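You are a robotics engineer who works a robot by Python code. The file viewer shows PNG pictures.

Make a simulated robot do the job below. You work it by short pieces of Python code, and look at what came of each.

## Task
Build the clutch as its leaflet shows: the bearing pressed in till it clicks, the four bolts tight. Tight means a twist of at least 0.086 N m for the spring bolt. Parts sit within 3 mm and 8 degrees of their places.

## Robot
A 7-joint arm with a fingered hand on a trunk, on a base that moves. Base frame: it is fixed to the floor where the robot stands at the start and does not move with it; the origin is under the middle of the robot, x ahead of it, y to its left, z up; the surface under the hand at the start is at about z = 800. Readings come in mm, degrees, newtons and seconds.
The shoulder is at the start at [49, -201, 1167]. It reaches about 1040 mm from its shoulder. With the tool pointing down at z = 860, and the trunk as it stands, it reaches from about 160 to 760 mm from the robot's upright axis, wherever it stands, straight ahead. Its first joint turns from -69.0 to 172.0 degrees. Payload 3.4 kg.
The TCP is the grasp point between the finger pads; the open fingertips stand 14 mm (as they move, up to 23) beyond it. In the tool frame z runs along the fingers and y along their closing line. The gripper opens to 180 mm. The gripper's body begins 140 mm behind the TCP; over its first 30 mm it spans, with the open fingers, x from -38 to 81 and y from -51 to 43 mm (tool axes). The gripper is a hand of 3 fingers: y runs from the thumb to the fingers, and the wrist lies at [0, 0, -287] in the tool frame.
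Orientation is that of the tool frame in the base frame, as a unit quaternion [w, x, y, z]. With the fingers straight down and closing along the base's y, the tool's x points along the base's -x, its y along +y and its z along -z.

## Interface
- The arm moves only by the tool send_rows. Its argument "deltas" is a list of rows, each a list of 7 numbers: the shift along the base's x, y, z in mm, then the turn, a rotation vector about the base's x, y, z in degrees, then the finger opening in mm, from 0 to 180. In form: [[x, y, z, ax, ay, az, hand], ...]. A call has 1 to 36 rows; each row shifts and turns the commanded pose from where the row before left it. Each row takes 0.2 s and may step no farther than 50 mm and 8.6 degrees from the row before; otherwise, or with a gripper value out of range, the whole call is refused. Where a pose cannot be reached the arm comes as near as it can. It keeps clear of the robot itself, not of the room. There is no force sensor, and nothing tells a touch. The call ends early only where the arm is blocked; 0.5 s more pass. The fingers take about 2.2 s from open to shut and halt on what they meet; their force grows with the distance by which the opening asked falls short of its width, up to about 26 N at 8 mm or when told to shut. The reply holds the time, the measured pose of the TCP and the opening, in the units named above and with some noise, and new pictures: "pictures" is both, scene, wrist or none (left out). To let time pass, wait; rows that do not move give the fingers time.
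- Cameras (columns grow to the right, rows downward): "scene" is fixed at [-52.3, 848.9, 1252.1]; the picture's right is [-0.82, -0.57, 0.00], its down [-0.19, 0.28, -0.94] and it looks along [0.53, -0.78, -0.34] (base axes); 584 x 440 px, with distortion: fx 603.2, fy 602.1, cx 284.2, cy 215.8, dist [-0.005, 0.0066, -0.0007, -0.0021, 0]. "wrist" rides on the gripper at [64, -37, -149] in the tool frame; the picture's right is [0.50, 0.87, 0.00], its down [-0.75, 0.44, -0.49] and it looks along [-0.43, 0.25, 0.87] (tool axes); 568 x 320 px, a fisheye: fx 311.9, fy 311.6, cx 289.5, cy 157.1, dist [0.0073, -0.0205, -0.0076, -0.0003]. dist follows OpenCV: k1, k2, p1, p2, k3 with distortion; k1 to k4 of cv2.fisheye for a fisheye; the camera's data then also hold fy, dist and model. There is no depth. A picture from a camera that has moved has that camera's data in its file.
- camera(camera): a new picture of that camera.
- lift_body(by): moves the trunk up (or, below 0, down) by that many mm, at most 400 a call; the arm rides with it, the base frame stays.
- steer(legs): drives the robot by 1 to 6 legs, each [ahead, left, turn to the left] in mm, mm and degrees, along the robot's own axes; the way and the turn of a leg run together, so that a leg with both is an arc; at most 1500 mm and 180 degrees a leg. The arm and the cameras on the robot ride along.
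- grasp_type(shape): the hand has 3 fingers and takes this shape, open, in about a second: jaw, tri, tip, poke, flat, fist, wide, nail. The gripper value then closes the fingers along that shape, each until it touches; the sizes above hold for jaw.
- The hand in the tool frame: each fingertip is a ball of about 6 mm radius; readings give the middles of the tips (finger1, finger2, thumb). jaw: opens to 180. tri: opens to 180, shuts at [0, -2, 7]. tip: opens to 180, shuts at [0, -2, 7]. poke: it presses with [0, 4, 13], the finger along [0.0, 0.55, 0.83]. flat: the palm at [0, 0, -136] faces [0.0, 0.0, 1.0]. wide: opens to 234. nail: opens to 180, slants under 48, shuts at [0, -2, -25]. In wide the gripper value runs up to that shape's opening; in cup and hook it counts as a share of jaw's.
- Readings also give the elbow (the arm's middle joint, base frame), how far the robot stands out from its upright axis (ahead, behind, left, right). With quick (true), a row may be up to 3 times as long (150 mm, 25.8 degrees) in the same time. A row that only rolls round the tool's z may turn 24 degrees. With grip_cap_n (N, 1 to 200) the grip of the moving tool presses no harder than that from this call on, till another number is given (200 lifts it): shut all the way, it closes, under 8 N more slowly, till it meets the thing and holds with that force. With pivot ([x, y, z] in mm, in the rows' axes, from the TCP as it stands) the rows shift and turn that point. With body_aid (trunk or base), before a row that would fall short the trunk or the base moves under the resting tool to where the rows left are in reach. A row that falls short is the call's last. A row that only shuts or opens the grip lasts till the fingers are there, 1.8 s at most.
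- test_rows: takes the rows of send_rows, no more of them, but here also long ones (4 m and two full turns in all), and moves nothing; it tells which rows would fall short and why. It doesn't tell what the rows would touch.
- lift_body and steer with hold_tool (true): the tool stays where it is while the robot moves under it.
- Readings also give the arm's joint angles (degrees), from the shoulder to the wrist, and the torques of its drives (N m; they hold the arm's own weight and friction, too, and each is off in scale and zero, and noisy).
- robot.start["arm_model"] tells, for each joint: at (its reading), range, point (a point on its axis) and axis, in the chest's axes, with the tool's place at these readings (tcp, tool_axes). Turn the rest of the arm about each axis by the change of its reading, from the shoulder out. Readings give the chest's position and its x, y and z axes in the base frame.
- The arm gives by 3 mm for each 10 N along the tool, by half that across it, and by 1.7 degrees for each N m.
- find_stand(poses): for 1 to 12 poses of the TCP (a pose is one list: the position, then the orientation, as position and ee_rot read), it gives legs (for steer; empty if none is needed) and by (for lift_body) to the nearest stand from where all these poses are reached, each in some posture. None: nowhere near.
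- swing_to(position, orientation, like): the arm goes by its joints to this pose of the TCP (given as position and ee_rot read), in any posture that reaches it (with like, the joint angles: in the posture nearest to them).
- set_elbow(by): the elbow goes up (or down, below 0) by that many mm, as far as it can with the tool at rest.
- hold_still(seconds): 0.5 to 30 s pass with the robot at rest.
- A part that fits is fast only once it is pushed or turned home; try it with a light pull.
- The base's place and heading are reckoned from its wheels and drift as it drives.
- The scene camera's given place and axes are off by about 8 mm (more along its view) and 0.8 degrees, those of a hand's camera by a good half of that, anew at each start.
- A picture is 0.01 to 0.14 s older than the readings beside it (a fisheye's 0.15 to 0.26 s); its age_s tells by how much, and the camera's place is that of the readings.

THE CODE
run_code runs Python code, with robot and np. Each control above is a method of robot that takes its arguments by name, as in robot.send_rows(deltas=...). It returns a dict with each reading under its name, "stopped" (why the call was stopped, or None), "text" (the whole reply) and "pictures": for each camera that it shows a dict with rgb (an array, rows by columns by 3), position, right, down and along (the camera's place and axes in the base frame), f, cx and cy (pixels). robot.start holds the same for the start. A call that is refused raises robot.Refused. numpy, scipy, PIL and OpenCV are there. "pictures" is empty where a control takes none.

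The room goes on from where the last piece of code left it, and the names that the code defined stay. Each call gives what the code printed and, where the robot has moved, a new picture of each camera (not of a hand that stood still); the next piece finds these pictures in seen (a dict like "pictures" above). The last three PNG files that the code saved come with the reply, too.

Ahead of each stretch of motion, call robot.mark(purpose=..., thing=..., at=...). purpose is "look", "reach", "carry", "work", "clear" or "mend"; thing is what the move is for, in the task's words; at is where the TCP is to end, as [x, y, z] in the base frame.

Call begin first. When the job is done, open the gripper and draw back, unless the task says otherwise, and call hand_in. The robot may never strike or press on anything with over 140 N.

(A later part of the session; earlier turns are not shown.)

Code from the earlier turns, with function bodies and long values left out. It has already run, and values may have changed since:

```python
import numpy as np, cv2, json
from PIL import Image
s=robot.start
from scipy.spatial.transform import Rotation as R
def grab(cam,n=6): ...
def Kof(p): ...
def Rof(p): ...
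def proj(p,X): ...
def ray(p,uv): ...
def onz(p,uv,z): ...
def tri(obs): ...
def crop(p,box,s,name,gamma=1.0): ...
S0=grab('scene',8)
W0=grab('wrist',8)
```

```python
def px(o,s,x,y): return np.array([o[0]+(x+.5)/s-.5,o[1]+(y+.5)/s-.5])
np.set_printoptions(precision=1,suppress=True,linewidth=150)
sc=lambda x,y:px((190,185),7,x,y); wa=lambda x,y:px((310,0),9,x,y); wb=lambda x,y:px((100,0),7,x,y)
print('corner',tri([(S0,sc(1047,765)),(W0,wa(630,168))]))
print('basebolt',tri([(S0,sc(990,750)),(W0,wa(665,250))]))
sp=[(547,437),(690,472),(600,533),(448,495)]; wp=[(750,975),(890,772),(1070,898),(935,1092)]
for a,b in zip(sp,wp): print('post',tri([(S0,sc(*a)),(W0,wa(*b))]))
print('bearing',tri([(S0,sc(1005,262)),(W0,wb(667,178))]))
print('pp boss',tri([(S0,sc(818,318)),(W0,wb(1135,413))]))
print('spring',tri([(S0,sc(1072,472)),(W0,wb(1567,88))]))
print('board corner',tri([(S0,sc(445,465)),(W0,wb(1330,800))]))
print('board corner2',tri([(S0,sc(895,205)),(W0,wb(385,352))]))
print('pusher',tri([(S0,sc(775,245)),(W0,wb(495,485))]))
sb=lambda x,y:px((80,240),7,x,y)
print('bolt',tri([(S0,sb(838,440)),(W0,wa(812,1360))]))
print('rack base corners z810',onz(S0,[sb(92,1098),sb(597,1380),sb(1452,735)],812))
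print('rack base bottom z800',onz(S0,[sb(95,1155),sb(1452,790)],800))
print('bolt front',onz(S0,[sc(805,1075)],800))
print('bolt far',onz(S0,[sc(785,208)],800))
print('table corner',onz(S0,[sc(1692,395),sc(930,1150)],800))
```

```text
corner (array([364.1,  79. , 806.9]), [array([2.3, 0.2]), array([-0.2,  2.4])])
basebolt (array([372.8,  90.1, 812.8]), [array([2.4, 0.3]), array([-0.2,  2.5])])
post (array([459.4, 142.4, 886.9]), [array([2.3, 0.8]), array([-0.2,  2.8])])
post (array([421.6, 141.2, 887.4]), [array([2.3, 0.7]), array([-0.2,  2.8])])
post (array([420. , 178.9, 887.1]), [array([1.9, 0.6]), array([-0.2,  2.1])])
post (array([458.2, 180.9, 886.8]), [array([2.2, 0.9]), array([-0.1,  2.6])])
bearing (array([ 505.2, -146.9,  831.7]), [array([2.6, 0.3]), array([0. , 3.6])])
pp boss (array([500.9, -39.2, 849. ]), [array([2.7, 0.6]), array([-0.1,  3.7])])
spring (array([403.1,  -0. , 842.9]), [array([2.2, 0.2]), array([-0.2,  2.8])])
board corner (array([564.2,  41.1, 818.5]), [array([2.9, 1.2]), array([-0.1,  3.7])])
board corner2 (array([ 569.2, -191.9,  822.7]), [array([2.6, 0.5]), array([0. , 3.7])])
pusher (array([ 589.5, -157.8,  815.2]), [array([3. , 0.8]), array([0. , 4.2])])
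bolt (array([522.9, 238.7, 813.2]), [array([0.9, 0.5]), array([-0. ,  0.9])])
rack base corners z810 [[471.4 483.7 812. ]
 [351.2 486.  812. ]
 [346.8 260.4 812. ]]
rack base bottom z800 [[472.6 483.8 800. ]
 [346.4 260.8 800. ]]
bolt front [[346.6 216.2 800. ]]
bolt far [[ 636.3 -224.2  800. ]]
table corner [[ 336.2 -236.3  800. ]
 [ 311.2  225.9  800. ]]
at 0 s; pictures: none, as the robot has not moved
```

```python
from scipy.optimize import least_squares
# wall segment ends in wrist pic (top faces)
ends=[(610,672),(770,560),(860,535),(1025,575),(1100,625),(1180,770),(1195,875),(1150,1020),(1085,1100),(960,1185),(865,1215),(700,1195),(630,1155),(540,1030),(520,935),(550,755)]
for z in (860,865,870):
    P=onz(W0,[wa(*e) for e in ends],z)[:,:2]
    r=least_squares(lambda q:np.hypot(*(P-q[:2]).T)-q[2],[440,160,60]); print(z,r.x,np.degrees(np.arctan2(*(P-r.x[:2]).T[::-1])))
P=onz(W0,[wa(*e) for e in wp],887); print(P,P.mean(0))
print(tri([(S0,sc(742,484)),(W0,wa(770,560))]),tri([(S0,sc(778,642)),(W0,wa(1100,625))]),tri([(S0,sc(668,680)),(W0,wa(1180,770))]))
# ring F1 outline in scene (near face)
F1o=[(143,720),(160,610),(205,553),(275,540),(350,562),(500,690),(560,790),(612,960),(610,1040),(580,1130),(200,930)]
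F1i=[(197,740),(215,640),(275,607),(350,630),(450,730),(520,840),(562,960),(560,1030),(530,1085),(240,940)]
def ony(p,uv,y):
    d=ray(p,uv); t=(y-p['position'][1])/d[:,1]; return p['position']+d*t[:,None]
for y in (455,462,470):
  for L in (F1o,F1i):
    P=ony(S0,[sb(*e) for e in L],y)[:,[0,2]]
    r=least_squares(lambda q:np.hypot(*(P-q[:2]).T)-q[2],[410,870,55]); print(y,r.x,r.fun)
print('slots',onz(S0,[sb(*e) for e in[(300,985),(520,1095),(400,905),(560,985),(690,712),(775,745)]],838))
print('block',onz(S0,[sb(*e) for e in[(180,1003),(460,1158)]],838))
```

```text
860 [437.4 161.9  58.5] [ -95.6 -126.3 -141.3 -170.3  173.8  144.4  125.9  100.3   82.8   56.3   38.7    8.3   -6.4  -34.1  -50.6  -79.9]
865 [437.  159.3  57.8] [ -95.6 -126.3 -141.3 -170.3  173.8  144.4  125.9  100.3   82.8   56.3   38.7    8.3   -6.4  -34.1  -50.6  -79.9]
870 [436.6 156.7  57.1] [ -95.6 -126.3 -141.3 -170.3  173.8  144.4  125.9  100.3   82.8   56.3   38.7    8.3   -6.4  -34.1  -50.6  -79.9]
[[456.1 140.  887. ]
 [418.4 139.2 887. ]
 [417.5 177.1 887. ]
 [454.9 178.4 887. ]] [436.7 158.7 887. ]
(array([414. , 115.8, 875.6]), [array([7.9, 1.7]), array([-0.6,  9.4])]) (array([382.6, 166.3, 867. ]), [array([2.1, 0.5]), array([-0.2,  2.3])]) (array([392.5, 193.8, 866.4]), [array([1.8, 0.5]), array([-0.2,  1.9])])
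455 [430.2 859.1  56. ] [-0.8  0.   0.8  0.3 -0.1 -0.  -0.5 -0.3 -0.4  1.  -0.1]
455 [430.9 856.6  44.3] [-2.8  1.5  2.4  1.2 -2.6 -2.   0.7  1.2  0.6 -0.1]
462 [421.6 866.1  55. ] [-0.8  0.   0.8  0.3 -0.1 -0.  -0.5 -0.3 -0.4  1.  -0.1]
462 [422.3 863.6  43.5] [-2.8  1.4  2.4  1.2 -2.6 -2.   0.7  1.2  0.6 -0.1]
470 [411.8 874.1  53.9] [-0.8  0.   0.8  0.3 -0.1 -0.  -0.5 -0.3 -0.4  1.  -0.1]
470 [412.5 871.7  42.6] [-2.7  1.4  2.3  1.1 -2.5 -2.   0.7  1.1  0.6 -0.1]
slots [[436.7 466.1 838. ]
 [385.2 466.5 838. ]
 [440.5 440.8 838. ]
 [401.4 441.9 838. ]
 [443.3 367.8 838. ]
 [422.6 367.3 838. ]]
block [[449.1 480.6 838. ]
 [381.3 483.  838. ]]
at 0 s; pictures: none, as the robot has not moved
```

```python
am=robot.start['arm_model']; Q0=np.array(am['at']); AP=np.array(am['point']); AA=np.array(am['axis']); AA/=np.linalg.norm(AA,axis=1)[:,None]; RNG=np.array(am['range'])
def fk(q,cp,cax):
    Rm=np.eye(3); t=np.zeros(3); pts=[]
    for i in range(7):
        pts.append(Rm@AP[i]+t)
        Ri=R.from_rotvec(AA[i]*np.radians(q[i]-Q0[i])).as_matrix(); t=Rm@(AP[i]-Ri@AP[i])+t; Rm=Rm@Ri
    C=np.array(cax).T
    return C@(Rm@np.array(am['tcp'])+t)+cp, C@Rm@np.array(am['tool_axes']).T, np.array(pts)@C.T+cp
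CP=np.array(s['chest position']); CA=np.array(s['chest axes'])
print(fk(Q0,CP,CA))
def ik(p,Rt,q0,cp,cax=CA,w=0.02):
    def f(q):
        a,b,_=fk(q,cp,cax); return np.r_[a-p,200*R.from_matrix(b@Rt.T).as_rotvec(),w*(q-q0)]
    r=least_squares(f,np.clip(q0,RNG[:,0]+.1,RNG[:,1]-.1),bounds=(RNG[:,0],RNG[:,1])); return r.x,np.linalg.norm(r.fun[:6])
def frame(z,y):
    z=np.array(z,float); z/=np.linalg.norm(z); y=np.array(y,float); y-=z*(y@z); y/=np.linalg.norm(y); return np.c_[np.cross(y,z),y,z]
def dirn(az,tilt): a,t=np.radians([az,tilt]); return np.array([np.cos(a)*np.cos(t),np.sin(a)*np.cos(t),-np.sin(t)])
def path(q,poses,cp,n=8):
    p0,R0,_=fk(q,cp,CA); out=[]
    for p,Rt in poses:
        rv=R.from_matrix(Rt@R0.T).as_rotvec(); me=0
        for k in range(1,n+1):
            q,e=ik(p0+(np.array(p)-p0)*k/n,R.from_rotvec(rv*k/n).as_matrix()@R0,q,cp); me=max(me,e)
        p0,R0=np.array(p,float),Rt; print('  ',np.round(q),'err %.1f'%me,'elbow',np.round(fk(q,cp,CA)[2][3]))
    return q
C=np.array([438,160,880.])
for base in ([-100,200,0],[-200,300,0],[0,0,0]):
  cp=CP+base
  for az,ypick,yup in ((45,-1,-1),(45,1,1),(0,1,-1),(0,-1,-1)):
    print(base,az,ypick,yup)
    d=dirn(az,10)
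    pre=[([430,200,1050],frame([0,0,-1],[1,0,0]))] if ypick<0 else []
    path(Q0,pre+[([414,466,925],frame([0,0,-1],[0,ypick,0])),([414,300,1050],frame([0,0,-1],[0,ypick,0])),(C-50*d,frame(d,[0,0,yup]))],cp)
```

```text
(array([ 463.5,  -13.8, 1124.9]), array([[-1.,  0.,  0.],
       [-0.,  1., -0.],
       [-0., -0., -1.]]), array([[  48.1, -127.3, 1167.3],
       [  48. , -202.3, 1167.3],
       [ 151. , -250.7, 1187. ],
       [ 400. , -337.7, 1250.1],
       [ 419.2, -237.7, 1309.9],
       [ 462.7,  -13.2, 1412.2],
       [ 462.9,  -13.3, 1357.2]]))
[-100, 200, 0] 45 -1 -1
   [ 107.   25.  -77.  106.  105. -104.   85.] err 0.0 elbow [ 303. -133. 1246.]
   [ 122.  -17. -112.   75.  124.  -70.  172.] err 0.0 elbow [ 275.  142. 1315.]
   [ 136.    7. -109.   97.  129.  -75.  168.] err 0.0 elbow [ 250.  -21. 1407.]
   [ 107.   66. -143.  143.  128.   41.  122.] err 31.4 elbow [ 127. -344. 1176.]
[-100, 200, 0] 45 1 1
   [ 95. -13. -82.  78.  88. -97.   0.] err 0.0 elbow [ 316.  113. 1168.]
   [ 102.   10.  -72.   99.  100. -108.    2.] err 0.0 elbow [ 329.  -39. 1221.]
   [ 51.  74. -88. 123. -87. -20. 147.] err 0.2 elbow [  45. -364. 1075.]
[-100, 200, 0] 0 1 -1
   [ 95. -13. -82.  78.  88. -97.   0.] err 0.0 elbow [ 316.  113. 1168.]
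   [ 102.   10.  -72.   99.  100. -108.    2.] err 0.0 elbow [ 329.  -39. 1221.]
   [  66.   30. -125.  133.  -36. -115.  -71.] err 5.4 elbow [ 242. -170.  981.]
[-100, 200, 0] 0 -1 -1
   [ 107.   25.  -77.  106.  105. -104.   85.] err 0.0 elbow [ 303. -133. 1246.]
   [ 122.  -17. -112.   75.  124.  -70.  172.] err 0.0 elbow [ 275.  142. 1315.]
   [ 136.    7. -109.   97.  129.  -75.  168.] err 0.0 elbow [ 250.  -21. 1407.]
   [  64.   31. -102.  144.  150.  115.   88.] err 152.7 elbow [ 241. -173.  983.]
[-200, 300, 0] 45 -1 -1
   [ 104.   29.  -76.   91.   98. -108.   64.] err 0.0 elbow [ 195.  -61. 1225.]
   [ 97.  -3. -85.  73.  90. -95. 166.] err 0.0 elbow [ 231.  148. 1182.]
   [ 105.   19.  -78.   88.   99. -105.  162.] err 0.0 elbow [ 216.    5. 1239.]
   [ 11.  68. -32. 125.  68.  -3. 169.] err 0.1 elbow [-110. -253. 1012.]
[-200, 300, 0] 45 1 1
   [ 94.  -3. -81.  73.  86. -98. -15.] err 0.0 elbow [ 231.  150. 1163.]
   [ 101.   18.  -72.   89.   96. -109.  -17.] err 0.0 elbow [ 221.   10. 1216.]
   [ 12.  69. -36. 124.  54.   0.   2.] err 0.0 elbow [-108. -255. 1015.]
[-200, 300, 0] 0 1 -1
   [ 94.  -3. -81.  73.  86. -98. -15.] err 0.0 elbow [ 231.  150. 1163.]
   [ 101.   18.  -72.   89.   96. -109.  -17.] err 0.0 elbow [ 221.   10. 1216.]
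   [  95.   40. -147.  130.  -27.  -96.  -48.] err 0.0 elbow [ 152. -138. 1136.]
[-200, 300, 0] 0 -1 -1
   [ 104.   29.  -76.   91.   98. -108.   64.] err 0.0 elbow [ 195.  -61. 1225.]
   [ 97.  -3. -85.  73.  90. -95. 166.] err 0.0 elbow [ 231.  148. 1182.]
   [ 105.   19.  -78.   88.   99. -105.  162.] err 0.0 elbow [ 216.    5. 1239.]
   [ 52.  54. -76. 139. 157.  82.  85.] err 107.2 elbow [  36. -193.  997.]
[0, 0, 0] 45 -1 -1
   [113.  -1. -80.  99. 109. -96. 103.] err 0.0 elbow [ 413. -165. 1288.]
   [108. -23. -95.  72. 110. -66. 172.] err 86.7 elbow [ 383.  -22. 1237.]
   [ 145.  -22. -108.   78.  146.  -72.  172.] err 75.6 elbow [ 282.  -31. 1422.]
   [ 109.  -15. -147.  144.  164.  110.  142.] err 34.1 elbow [ 411.  -86. 1227.]
[0, 0, 0] 45 1 1
   [101. -23. -90.  79.  91. -74.  13.] err 69.4 elbow [ 388.  -22. 1199.]
   [117. -16. -83.  82. 111. -93.  10.] err 57.4 elbow [ 382.  -65. 1305.]
   [  88.   22. -147.  135.  -47.  -83.  121.] err 0.1 elbow [ 404. -330. 1090.]
[0, 0, 0] 0 1 -1
   [101. -23. -90.  79.  91. -74.  13.] err 69.4 elbow [ 388.  -22. 1199.]
   [117. -16. -83.  82. 111. -93.  10.] err 57.4 elbow [ 382.  -65. 1305.]
   [ 108.  -23. -132.  136.   39. -115.  -16.] err 50.8 elbow [ 389.  -30. 1224.]
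[0, 0, 0] 0 -1 -1
   [113.  -1. -80.  99. 109. -96. 103.] err 0.0 elbow [ 413. -165. 1288.]
   [108. -23. -95.  72. 110. -66. 172.] err 86.7 elbow [ 383.  -22. 1237.]
   [ 145.  -22. -108.   78.  146.  -72.  172.] err 75.6 elbow [ 282.  -31. 1422.]
   [ 33.  -0. -93. 129. 119. 115.  58.] err 150.7 elbow [ 224. -169.  825.]
at 0 s; pictures: none, as the robot has not moved
```

```python
def scan(p,Rt,cp,seeds=14):
    rs=np.random.RandomState(0); out=[]
    for k in range(seeds):
        q0=np.array([rs.uniform(0,120),rs.uniform(-10,70),rs.uniform(-140,-20),100,rs.uniform(-90,120),-70,rs.uniform(-100,100)])
        q,e=ik(np.array(p,float),Rt,q0,cp,w=0.005)
        if e<0.5 and q[5]<0: out.append((np.min(np.minimum(q-RNG[:,0],RNG[:,1]-q)),q))
    out.sort(key=lambda t:-t[0]); return out
for base in ([-150,300,0],[-200,300,0],[-200,400,0],[-250,350,0],[-200,400,-100]):
    cp=CP+base; print(base)
    for nm,p,Rt in (('place0',C-50*dirn(0,11),frame(dirn(0,11),[0,0,-1])),('place22',C-50*dirn(22,11),frame(dirn(22,11),[0,0,-1])),('top',[414,466,925],frame([0,0,-1],[0,1,0])),('p45',np.array([414,466,870])-55*dirn(0,45),frame(dirn(0,45),[0,1,0])),('front',np.array([414,466,870])-55*dirn(0,0),frame(dirn(0,0),[0,1,0]))):
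        o=scan(p,Rt,cp); print('  ',nm,len(o),[ (round(m),np.round(q),np.round(fk(q,cp,CA)[2][3])) for m,q in o[:1]])
```

```text
[-150, 300, 0]
   place0 12 [(11, array([ 16.,  47., -63., 133., -49., -72., -97.]), array([ -38., -163.,  890.]))]
   place22 13 [(15, array([  75.,   74., -123.,  129.,  -58.,  -50.,  -55.]), array([  19., -264., 1104.]))]
   top 14 [(24, array([103.,   1., -92.,  85.,  97., -89.,  -6.]), array([ 281.,  122., 1214.]))]
   p45 14 [(17, array([ 100.,    1., -108.,  122.,   46.,  -98.,   35.]), array([ 283.,  124., 1185.]))]
   front 13 [(24, array([ 21.,   1., -80.,  94., -73., -81.,  -6.]), array([  9., 122., 798.]))]
[-200, 300, 0]
   place0 13 [(16, array([ 21.,  45., -62., 128., -43., -69., -97.]), array([ -58., -154.,  890.]))]
   place22 13 [(21, array([  75.,   70., -117.,  123.,  -54.,  -45.,  -54.]), array([  -9., -255., 1099.]))]
   top 14 [(20, array([102.,  -3., -92.,  73.,  97., -90., -15.]), array([ 229.,  147., 1208.]))]
   p45 14 [(22, array([  99.,    3., -108.,  115.,   45.,  -93.,   29.]), array([ 234.,  111., 1180.]))]
   front 13 [(25, array([ 38.,   3., -91.,  92., -57., -90.,   2.]), array([ 57., 110., 843.]))]
[-200, 400, 0]
   place0 12 [(16, array([ 22.,  65., -62., 128., -43., -60., -79.]), array([ -84., -140.,  992.]))]
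   place22 13 [(28, array([ 36.,  83., -71., 116., -75., -26., -35.]), array([-103., -180., 1106.]))]
   top 12 [(27, array([104.,  12., -94.,  88.,  98., -88., -15.]), array([ 227.,  148., 1220.]))]
   p45 14 [(16, array([  95.,   18., -107.,  128.,   37.,  -95.,   24.]), array([ 223.,  106., 1155.]))]
   front 13 [(37, array([ 25.,  16., -77., 104., -67., -78.,  -3.]), array([-18., 125., 813.]))]
[-250, 350, 0]
   place0 13 [(22, array([ 25.,  51., -58., 122., -37., -60., -92.]), array([ -98., -134.,  924.]))]
   place22 13 [(31, array([  78.,   72., -114.,  113.,  -61.,  -34.,  -43.]), array([ -68., -210., 1111.]))]
   top 14 [(23, array([101.,  -0., -91.,  66.,  95., -91., -24.]), array([ 181.,  180., 1201.]))]
   p45 14 [(26, array([  97.,   11., -107.,  115.,   41.,  -89.,   21.]), array([ 182.,  103., 1166.]))]
   front 13 [(31, array([ 39.,  10., -86.,  94., -56., -84.,   3.]), array([ 14., 113., 849.]))]
[-200, 400, -100]
   place0 12 [(4, array([  98.,   73., -132.,  140.,  -29.,  -72.,  -67.]), array([ -13., -162., 1050.]))]
   place22 12 [(18, array([ 32.,  91., -58., 126., -55., -22., -48.]), array([-126., -187., 1054.]))]
   top 13 [(21, array([112.,  11., -91.,  83., 106., -94., -17.]), array([ 216.,  157., 1179.]))]
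   p45 11 [(14, array([104.,  19., -97., 130.,  51., -98.,  20.]), array([ 218.,  102., 1120.]))]
   front 13 [(29, array([ 18.,   7., -64., 115., -66., -71., -25.]), array([-54., 181., 694.]))]
at 0 s; pictures: none, as the robot has not moved
```

```python
robot.mark(purpose='reach',thing='friction plate',at=[238,315,1123])
r=robot.steer(legs=[[-230,330,0]]); print(r['text'])
W1=grab('wrist',6); S1=grab('scene',4)
crop(W1,(0,0,568,320),3,'a.png')
```

```text
clock: 2.3
position: [238.4, 313.4, 1124.6]
ee_rot: [0.0, 0.002, 1.0, -0.002]
width: 179.9
shape: jaw
fingertips: [[83.5, 47.8, 7.0], [-83.0, 47.8, 6.4], [0.2, -96.1, 6.5]]
joint angles: [106.2, 25.2, -61.9, 113.0, 113.6, -115.1, 5.6]
joint torques: [10.35, 2.47, 10.56, 2.61, -0.75, -0.06, -0.07]
elbow: [171.2, -13.1, 1249.9]
trunk travel left (down, up): [-275.0, 267.0]
robot x, y, heading: [-227.6, 329.0, -0.2]
stands out: [560.0, 289.0, 264.0, 412.0]
chest position: [-195.6, 332.5, 1168.6]
chest axes: [[0.9952, -0.0051, -0.098], [0.0048, 1.0, -0.0033], [0.098, 0.0028, 0.9952]]
at 2 s; pictures: scene, wrist, a.png
```

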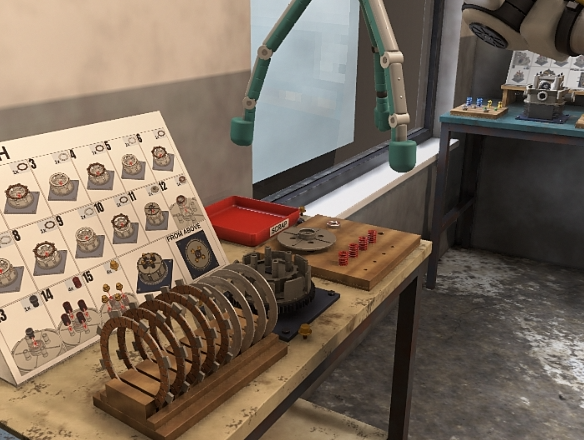

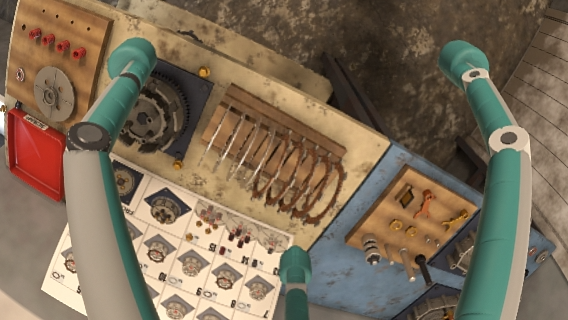

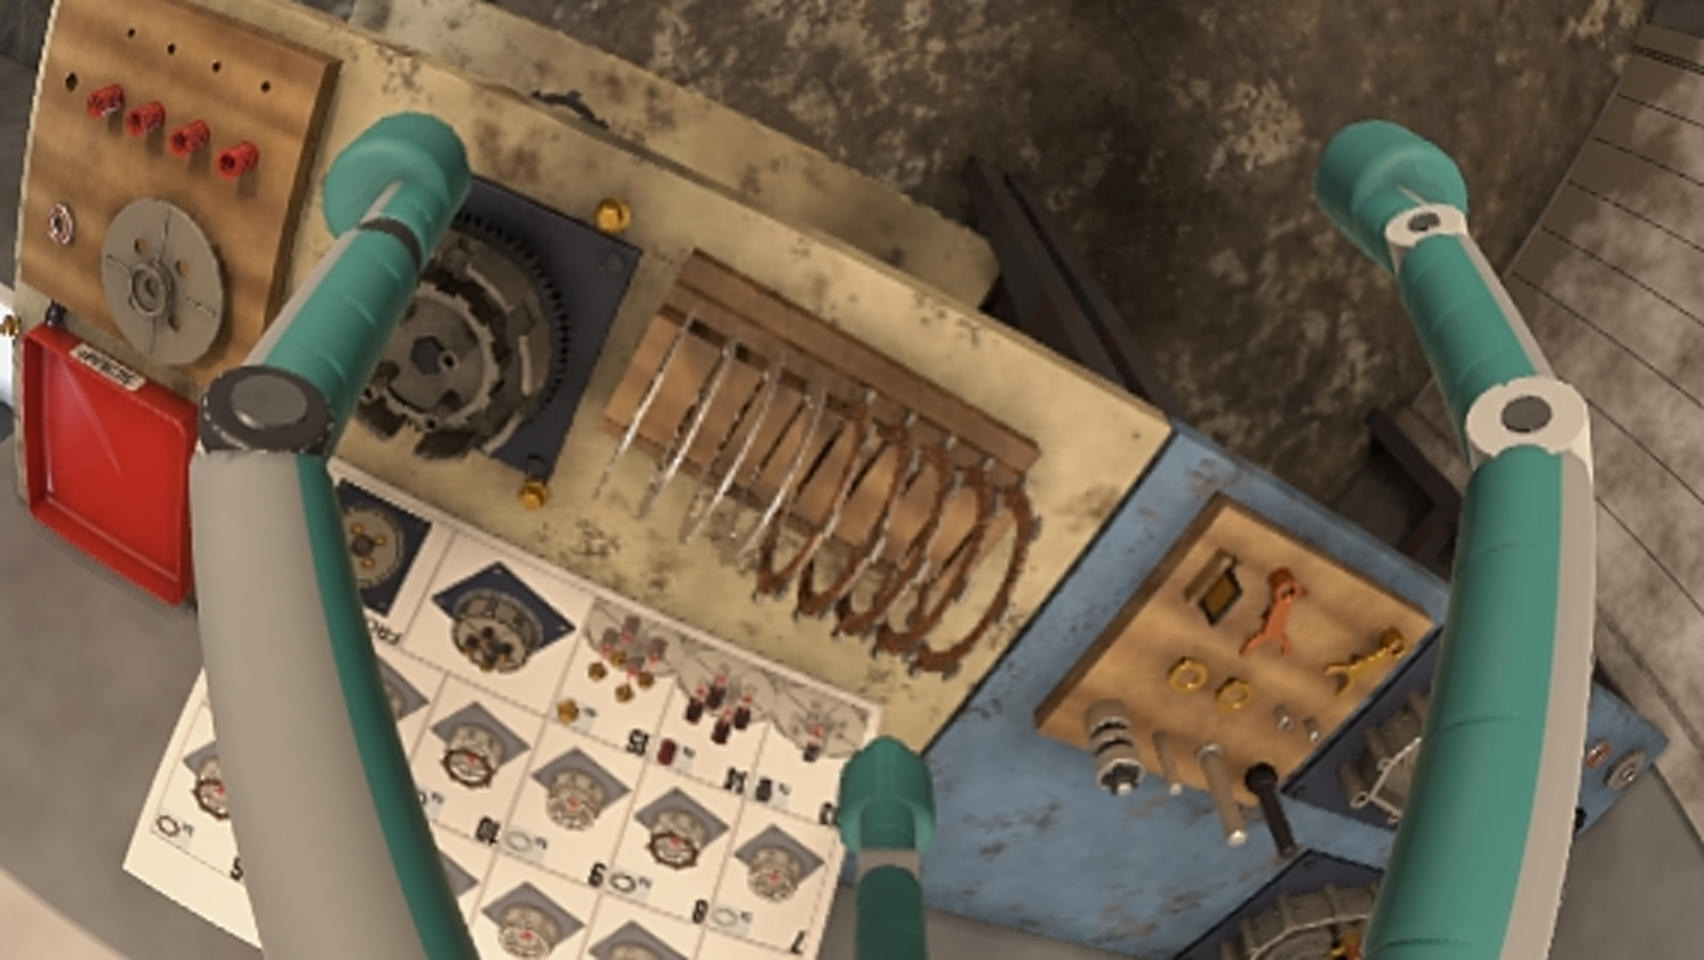

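```python
def q2R(q): return R.from_quat([q[1],q[2],q[3],q[0]]).as_matrix()
def R2q(M): q=R.from_matrix(M).as_quat(); return [q[3],q[0],q[1],q[2]]
ps=[robot.camera(camera='wrist') for _ in range(5)]
print(ps[0].keys())
with np.printoptions(precision=4):
    for p in ps: print(p['pictures']['wrist']['position'],p['pictures']['wrist']['along'])
class St: pass
st=St(); st.p=np.array(r['position']); st.R=q2R(r['ee_rot']); st.w=180.; st.last=r
def rows_for(way,step=40,ang=7.5,ease=True,p0=None,R0=None,w0=None,smooth=0):
    # way: list of (p,R,w); one flowing path through the way points
    P=[st.p if p0 is None else p0]; Rs=[st.R if R0 is None else R0]; Ws=[st.w if w0 is None else w0]
    for p,Rt,w in way:
        P.append(P[-1] if p is None else np.array(p,float)); Rs.append(Rs[-1] if Rt is None else Rt); Ws.append(Ws[-1] if w is None else w)
    L=[max(np.linalg.norm(P[i+1]-P[i])/step,np.degrees(R.from_matrix(Rs[i+1]@Rs[i].T).magnitude())/ang,abs(Ws[i+1]-Ws[i])/20,1e-3) for i in range(len(way))]
    ns=[max(1,int(np.ceil(l-1e-6))) for l in L]; out=[]
    for i,n in enumerate(ns):
        wts=np.ones(n)
        if ease and n>=3:
            if i==0: wts=np.r_[0.5,wts]
            if i==len(ns)-1: wts=np.r_[wts,0.4]
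        f=wts/wts.sum(); rv=np.degrees(R.from_matrix(Rs[i+1]@Rs[i].T).as_rotvec()); c=np.cumsum(f)
        for k in range(len(f)): out.append([*((P[i+1]-P[i])*f[k]),*(rv*f[k]),float(np.clip(Ws[i]+(Ws[i+1]-Ws[i])*c[k],0,180))])
    return [[float(x) for x in o] for o in out],P[-1],Rs[-1],Ws[-1]
def show(r):
    st.last=r; Rm=q2R(r['ee_rot'])
    print('t',r['clock'],'pos',r['position'],'dp',np.array(r['position'])-st.p,'dR',np.degrees(R.from_matrix(Rm@st.R.T).as_rotvec()),'w',r['width'],'q',np.round(r['joint angles']),'STOP:' if r['stopped'] else '',r['stopped'] or '')
def send(rows,**kw):
    for i in range(0,len(rows),36):
        r=robot.send_rows(deltas=rows[i:i+36],**kw)
        for o in rows[i:i+36]:
            st.p=st.p+np.array(o[:3]); st.R=R.from_rotvec(np.radians(o[3:6])).as_matrix()@st.R; st.w=o[6]
        show(r)
        if r['stopped']: print(r['text']); raise RuntimeError('stopped')
    return r
def go(*way,step=40,ang=7.5,ease=True,**kw):
    rows,_,_,_=rows_for(way,step,ang,ease); return send(rows,**kw)
def test(*way):
    rows,_,_,_=rows_for(way,ease=False); print(len(rows),robot.test_rows(deltas=rows[:36])['text'])
DOWN=frame([0,0,-1],[0,1,0])
test(([445,170,980],DOWN,180),([414,466,980],DOWN,20),([414,466,925],DOWN,20))
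robot.mark(purpose='look',thing='basket and hub',at=[445,170,980])
r=go(([445,170,980],DOWN,180)); print(r['text'])
W2=grab('wrist',8); S2=grab('scene',4)
crop(W2,(160,0,420,220),7,'a.png',0.8)
```

```text
dict_keys(['stopped', 'text', 'taken', 'pictures'])
[ 176.2  279.3 1271.9] [ 0.4263  0.2424 -0.8715]
[ 176.2  279.3 1271.9] [ 0.4263  0.2424 -0.8715]
[ 176.2  279.3 1271.9] [ 0.4263  0.2424 -0.8715]
[ 176.2  279.3 1271.9] [ 0.4263  0.2424 -0.8715]
[ 176.2  279.3 1271.9] [ 0.4263  0.2424 -0.8715]
18 every row is in reach
fingertips at the last pose, as now bent (base frame): [[331.0, 512.0, 917.0], [497.0, 512.0, 917.0], [414.0, 368.0, 917.0]]
t 5.4 pos [445.7, 168.3, 979.6] dp [ 0.7 -1.7 -0.4] dR [ 0.1  0.1 -0.3] w 179.9 q [105.  33. -89.  87.  97. -97. -36.]  
clock: 5.4
position: [445.7, 168.3, 979.6]
ee_rot: [-0.001, 0.003, 1.0, 0.001]
width: 179.9
shape: jaw
fingertips: [[83.5, 47.8, 7.0], [-83.0, 47.8, 6.4], [0.2, -96.1, 6.5]]
joint angles: [104.8, 32.8, -88.7, 86.8, 97.4, -96.8, -35.5]
joint torques: [13.84, 0.27, 11.1, 4.43, -0.71, -0.04, -0.06]
elbow: [154.6, -54.6, 1224.3]
joints allow a turn about the tool's z of: [210.0, -130.0]
trunk travel left (down, up): [-275.0, 267.0]
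robot x, y, heading: [-227.5, 328.7, -0.2]
stands out: [766.0, 290.0, 264.0, 460.0]
chest position: [-194.0, 324.2, 1168.9]
chest axes: [[0.9951, -0.0043, -0.0987], [0.0047, 1.0, 0.0037], [0.0987, -0.0041, 0.9951]]
at 5 s; pictures: scene, wrist, a.png
```

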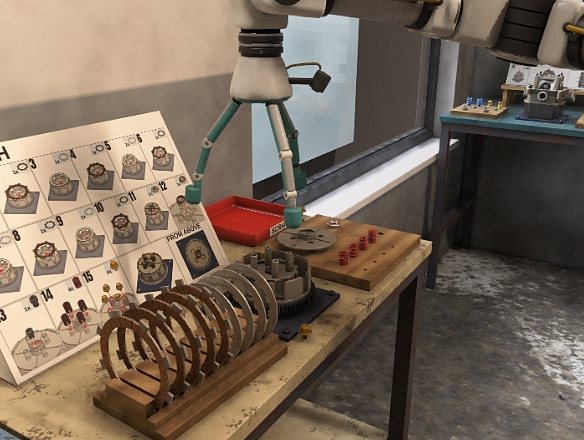

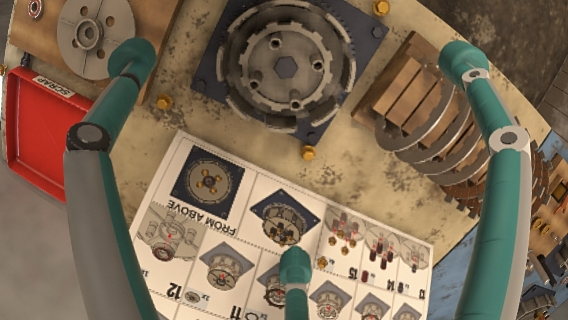

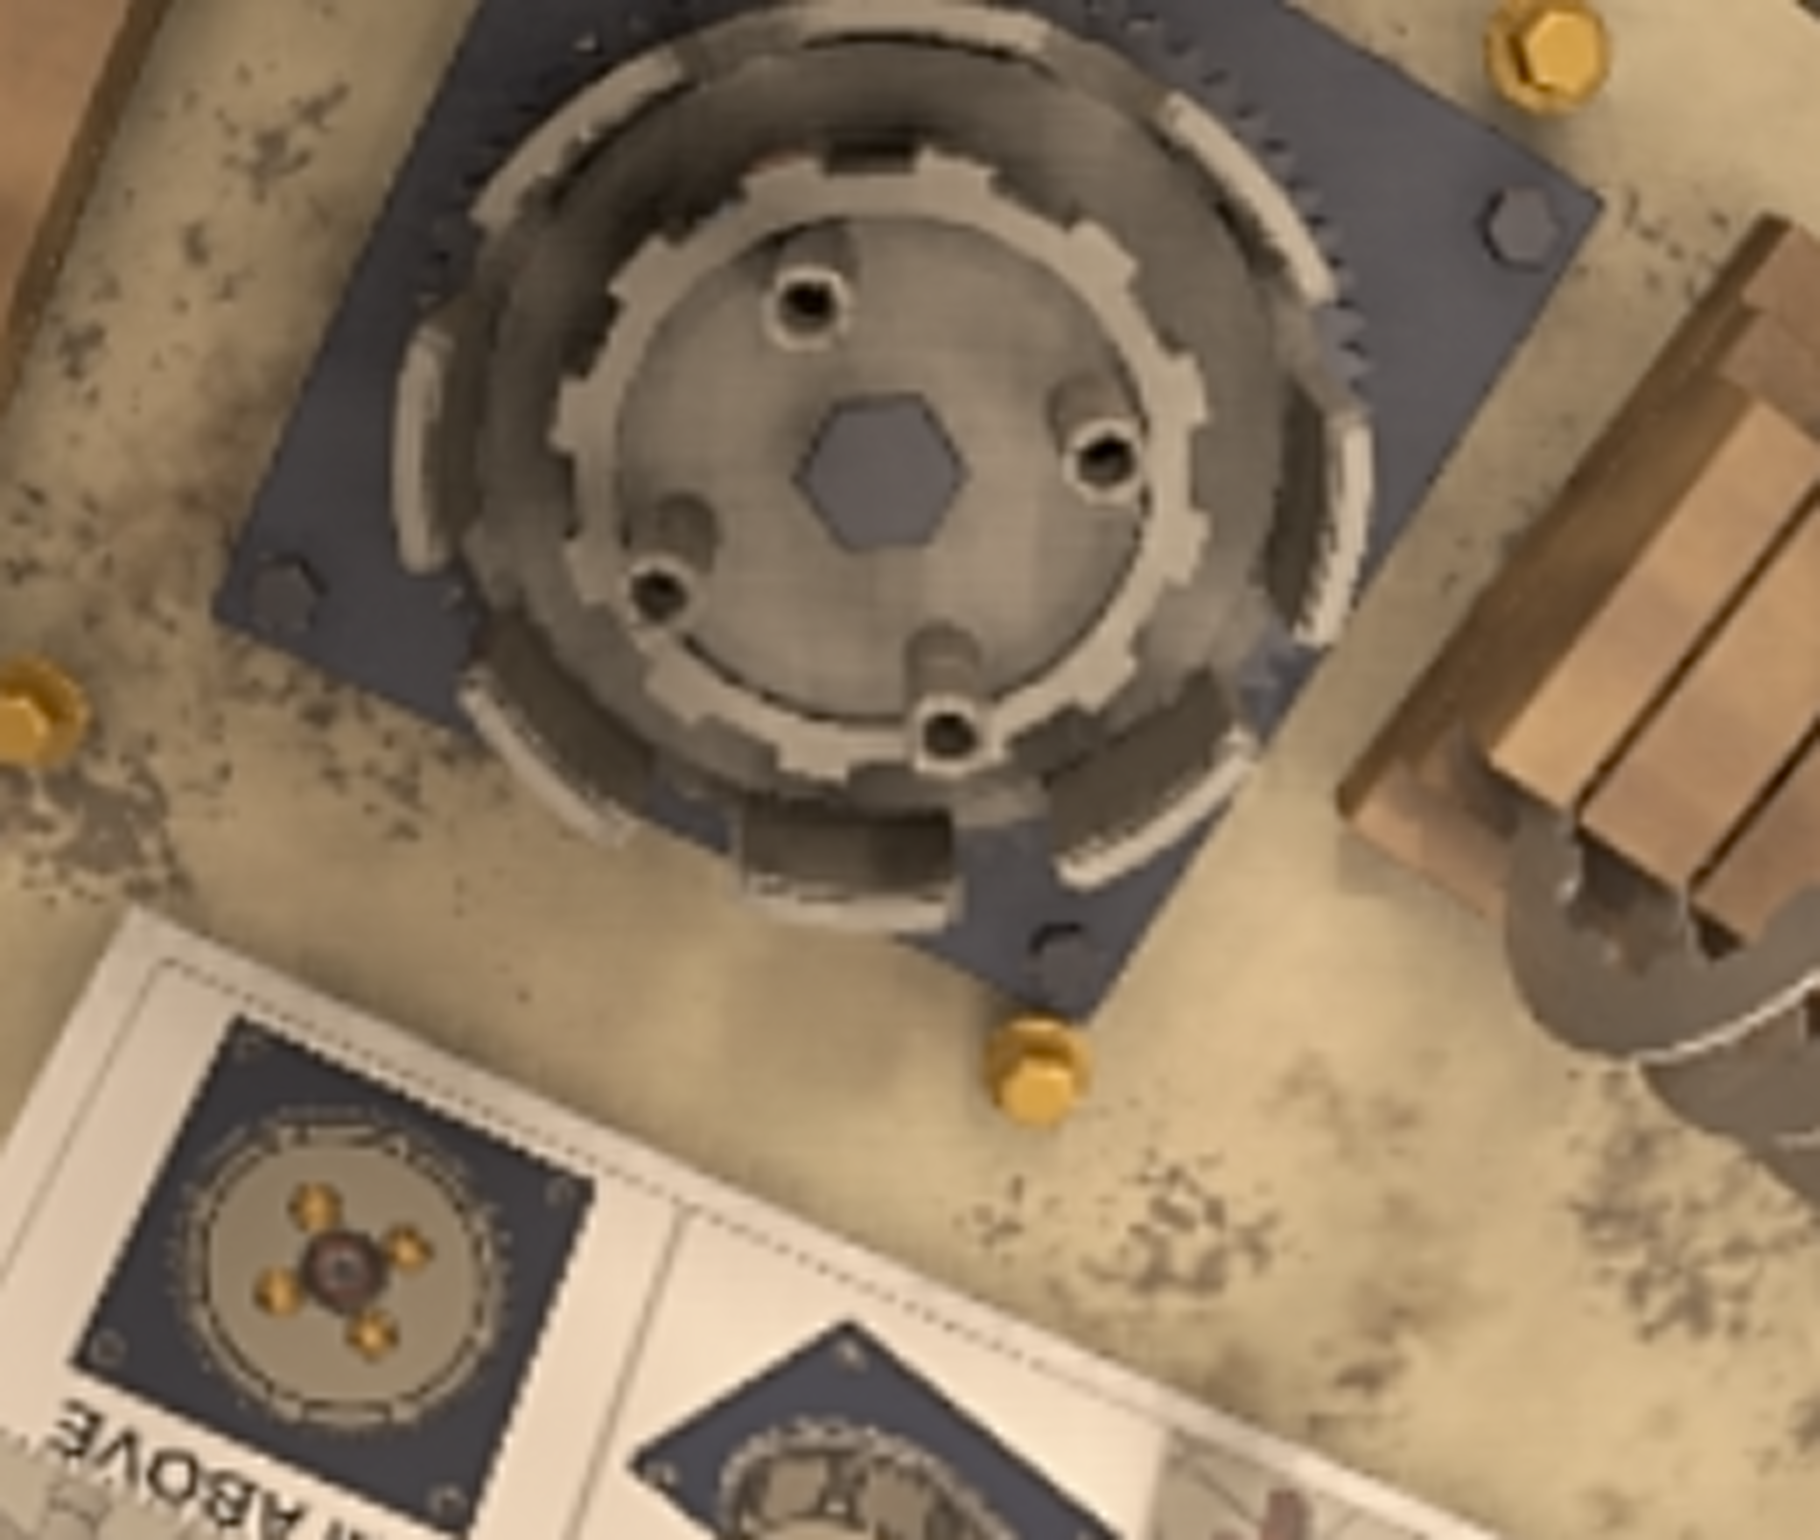

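```python
r2=r
def mount(W,p,q):
    Rt=q2R(q); return Rt.T@(W['position']-np.array(p)), Rt.T@Rof(W).T
with np.printoptions(precision=3):
    for W,p,q in ((W0,s['position'],s['ee_rot']),(W1,[238.4, 313.4, 1124.6],[0.0, 0.002, 1.0, -0.002]),(W2,r2['position'],r2['ee_rot'])):
        a,b=mount(W,p,q); print(a,b.T.ravel())
crop(W2,(340,20,520,230),8,'a.png',0.8); crop(W2,(120,120,440,320),5,'b.png'); crop(W1,(190,70,360,235),9,'c.png',0.8)
```

```text
[  63.673  -36.079 -146.773] [ 0.498  0.867  0.001 -0.755  0.434 -0.491 -0.426  0.244  0.871]
[  62.062  -34.937 -147.162] [ 0.5    0.866 -0.002 -0.754  0.435 -0.492 -0.425  0.248  0.871]
[  63.877  -36.884 -149.246] [ 0.501  0.865  0.    -0.753  0.436 -0.493 -0.427  0.247  0.87 ]
at 5 s; pictures: a.png, b.png, c.png
```

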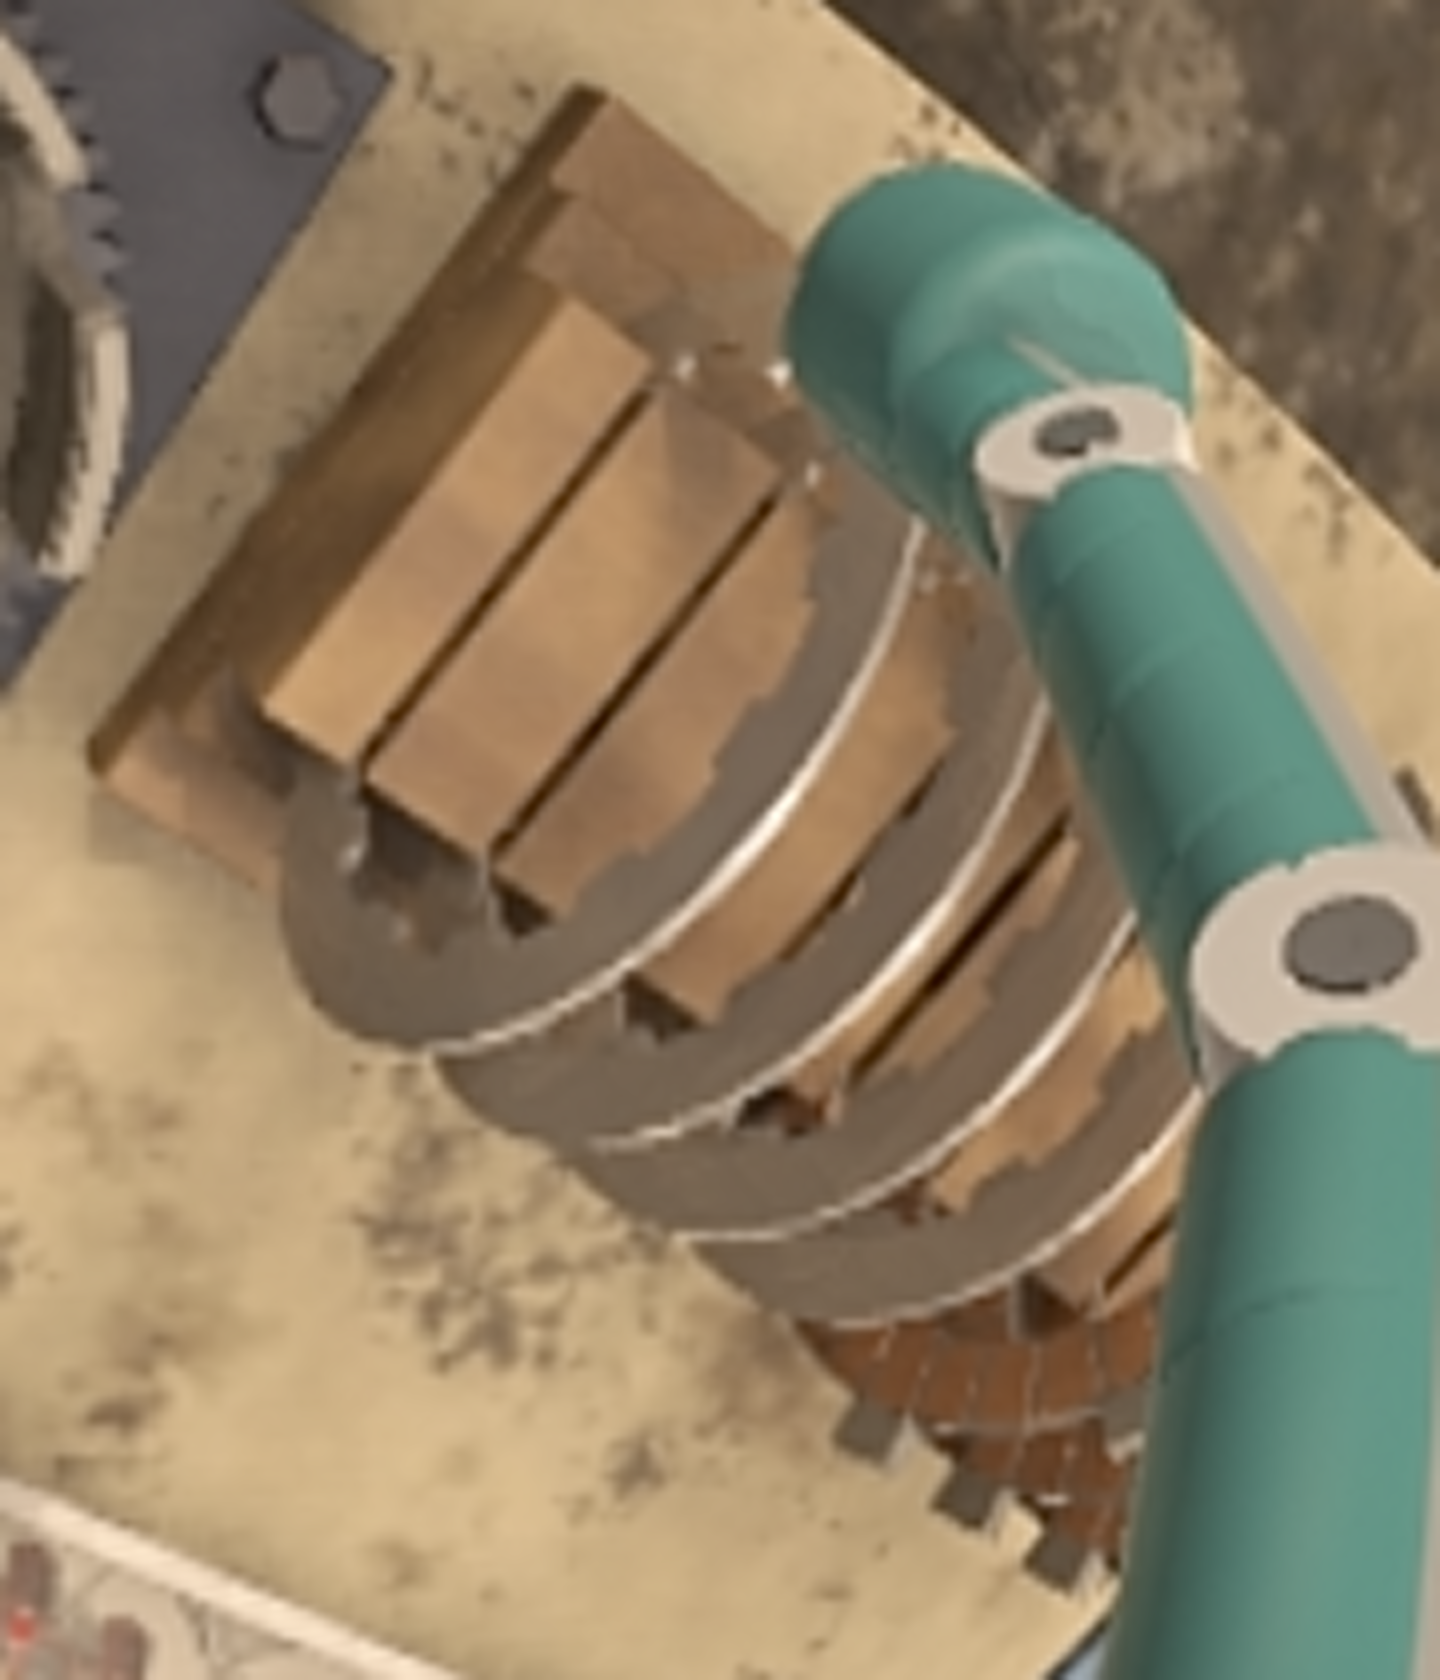

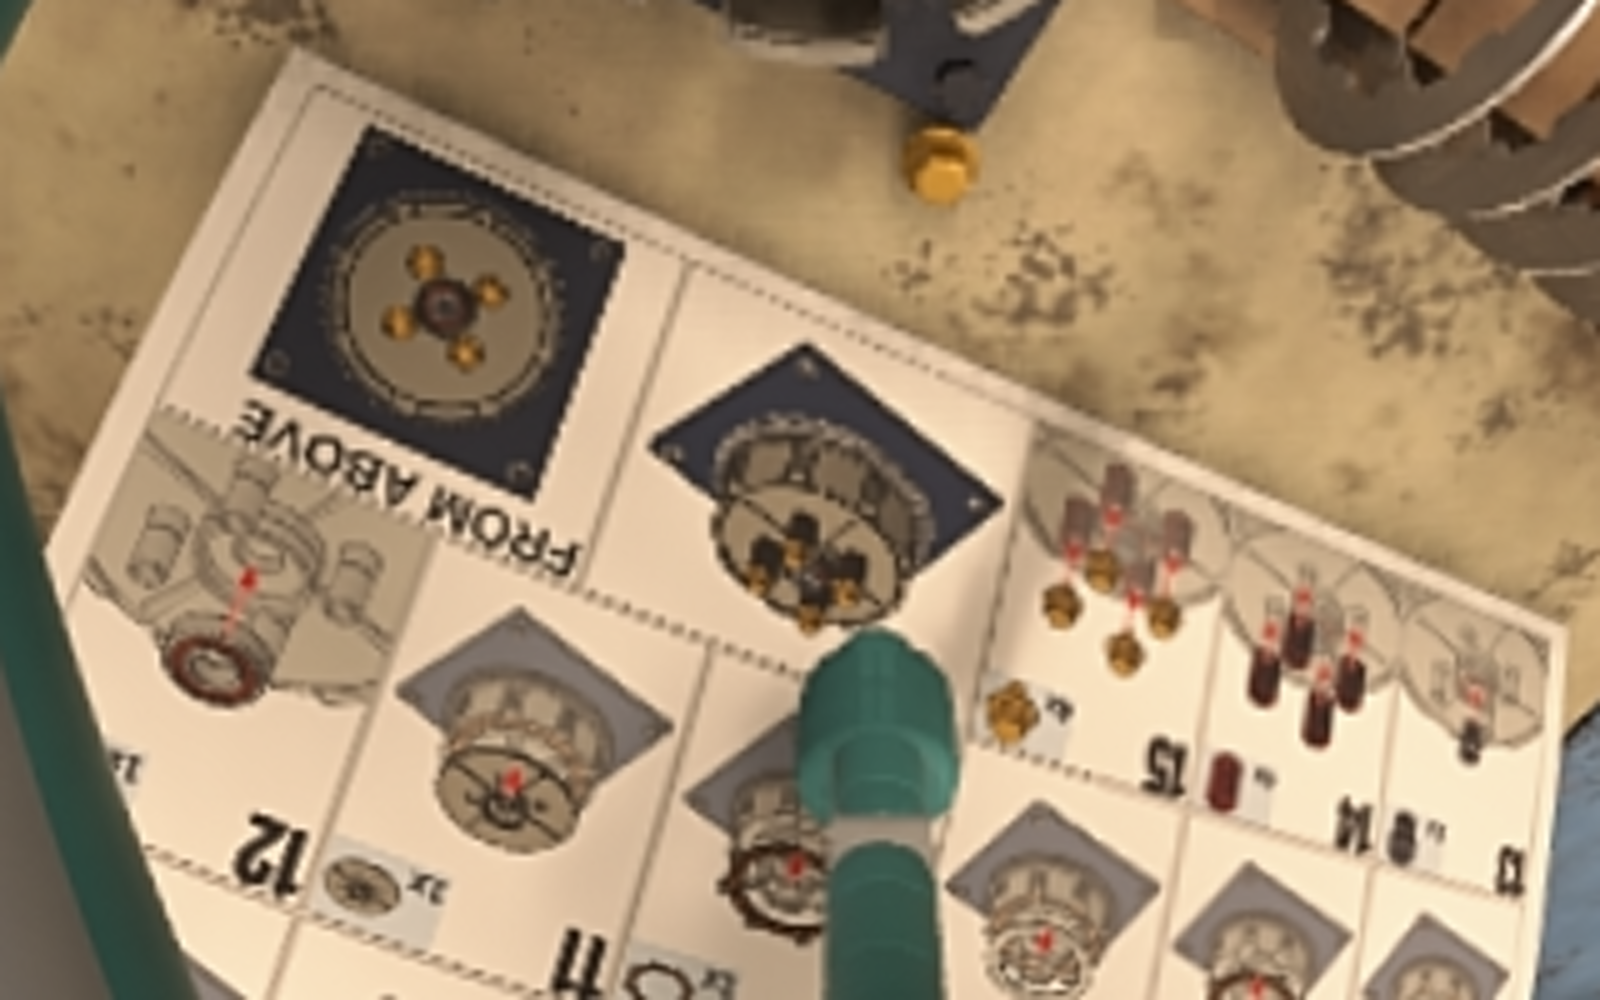

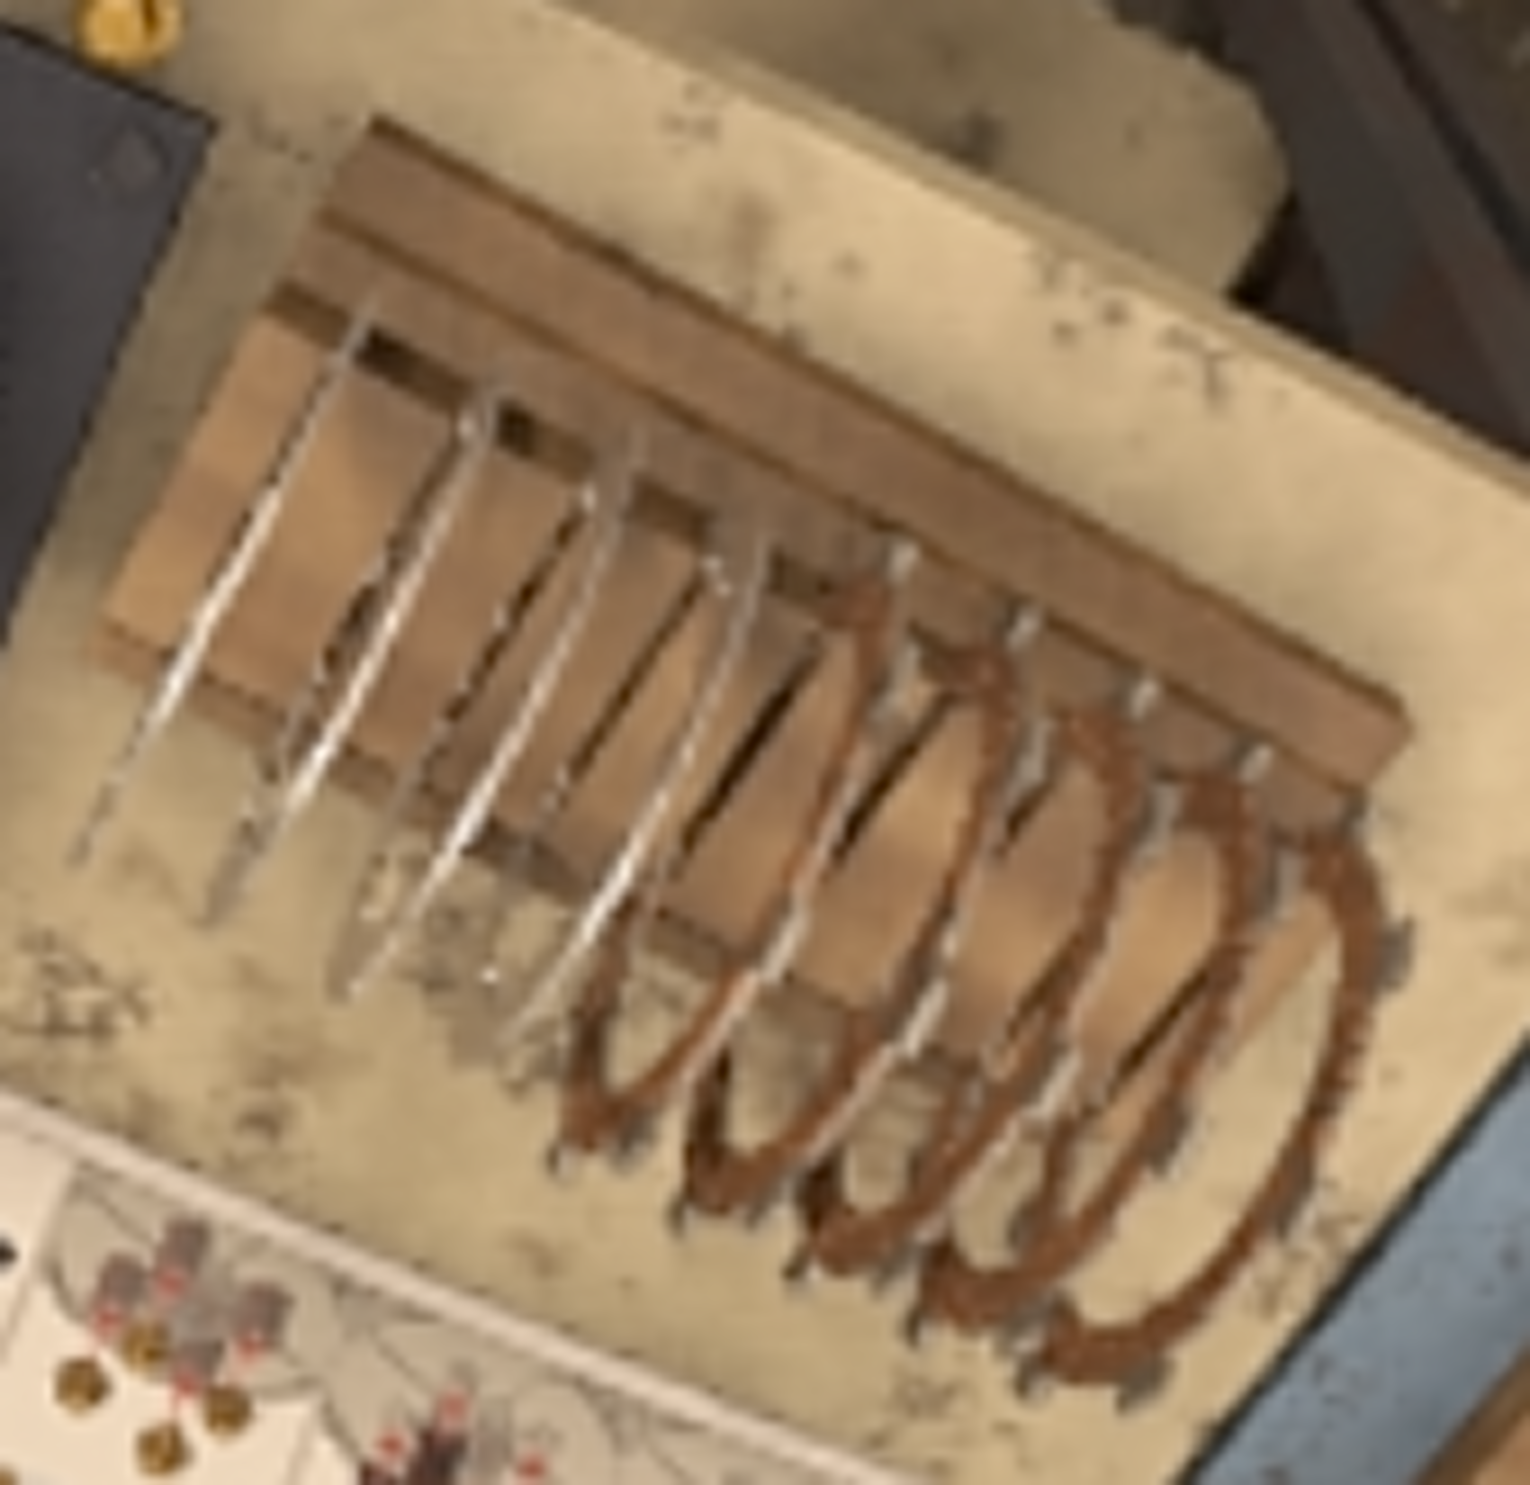

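```python
robot.mark(purpose='reach',thing='friction plate',at=[414,466,925])
r3=go(([418,400,975],DOWN,110))
W3=grab('wrist',8); S3=grab('scene',6)
print(r3['fingertips'])
crop(W3,(0,0,568,320),3,'a.png'); crop(W3,(200,0,440,200),7,'b.png',0.8); crop(S3,(60,60,300,300),6,'c.png',0.8)
```

```text
t 7.6 pos [417.6, 398.6, 975.1] dp [-0.4 -1.4  0.1] dR [ 0.   0.1 -0.3] w 109.1 q [105.   8. -89.  78.  99. -94. -20.]  
[[53.1, 29.5, 7.1], [-53.3, 30.4, 6.8], [0.2, -62.3, 7.4]]
at 8 s; pictures: scene, wrist, a.png, b.png, c.png
```

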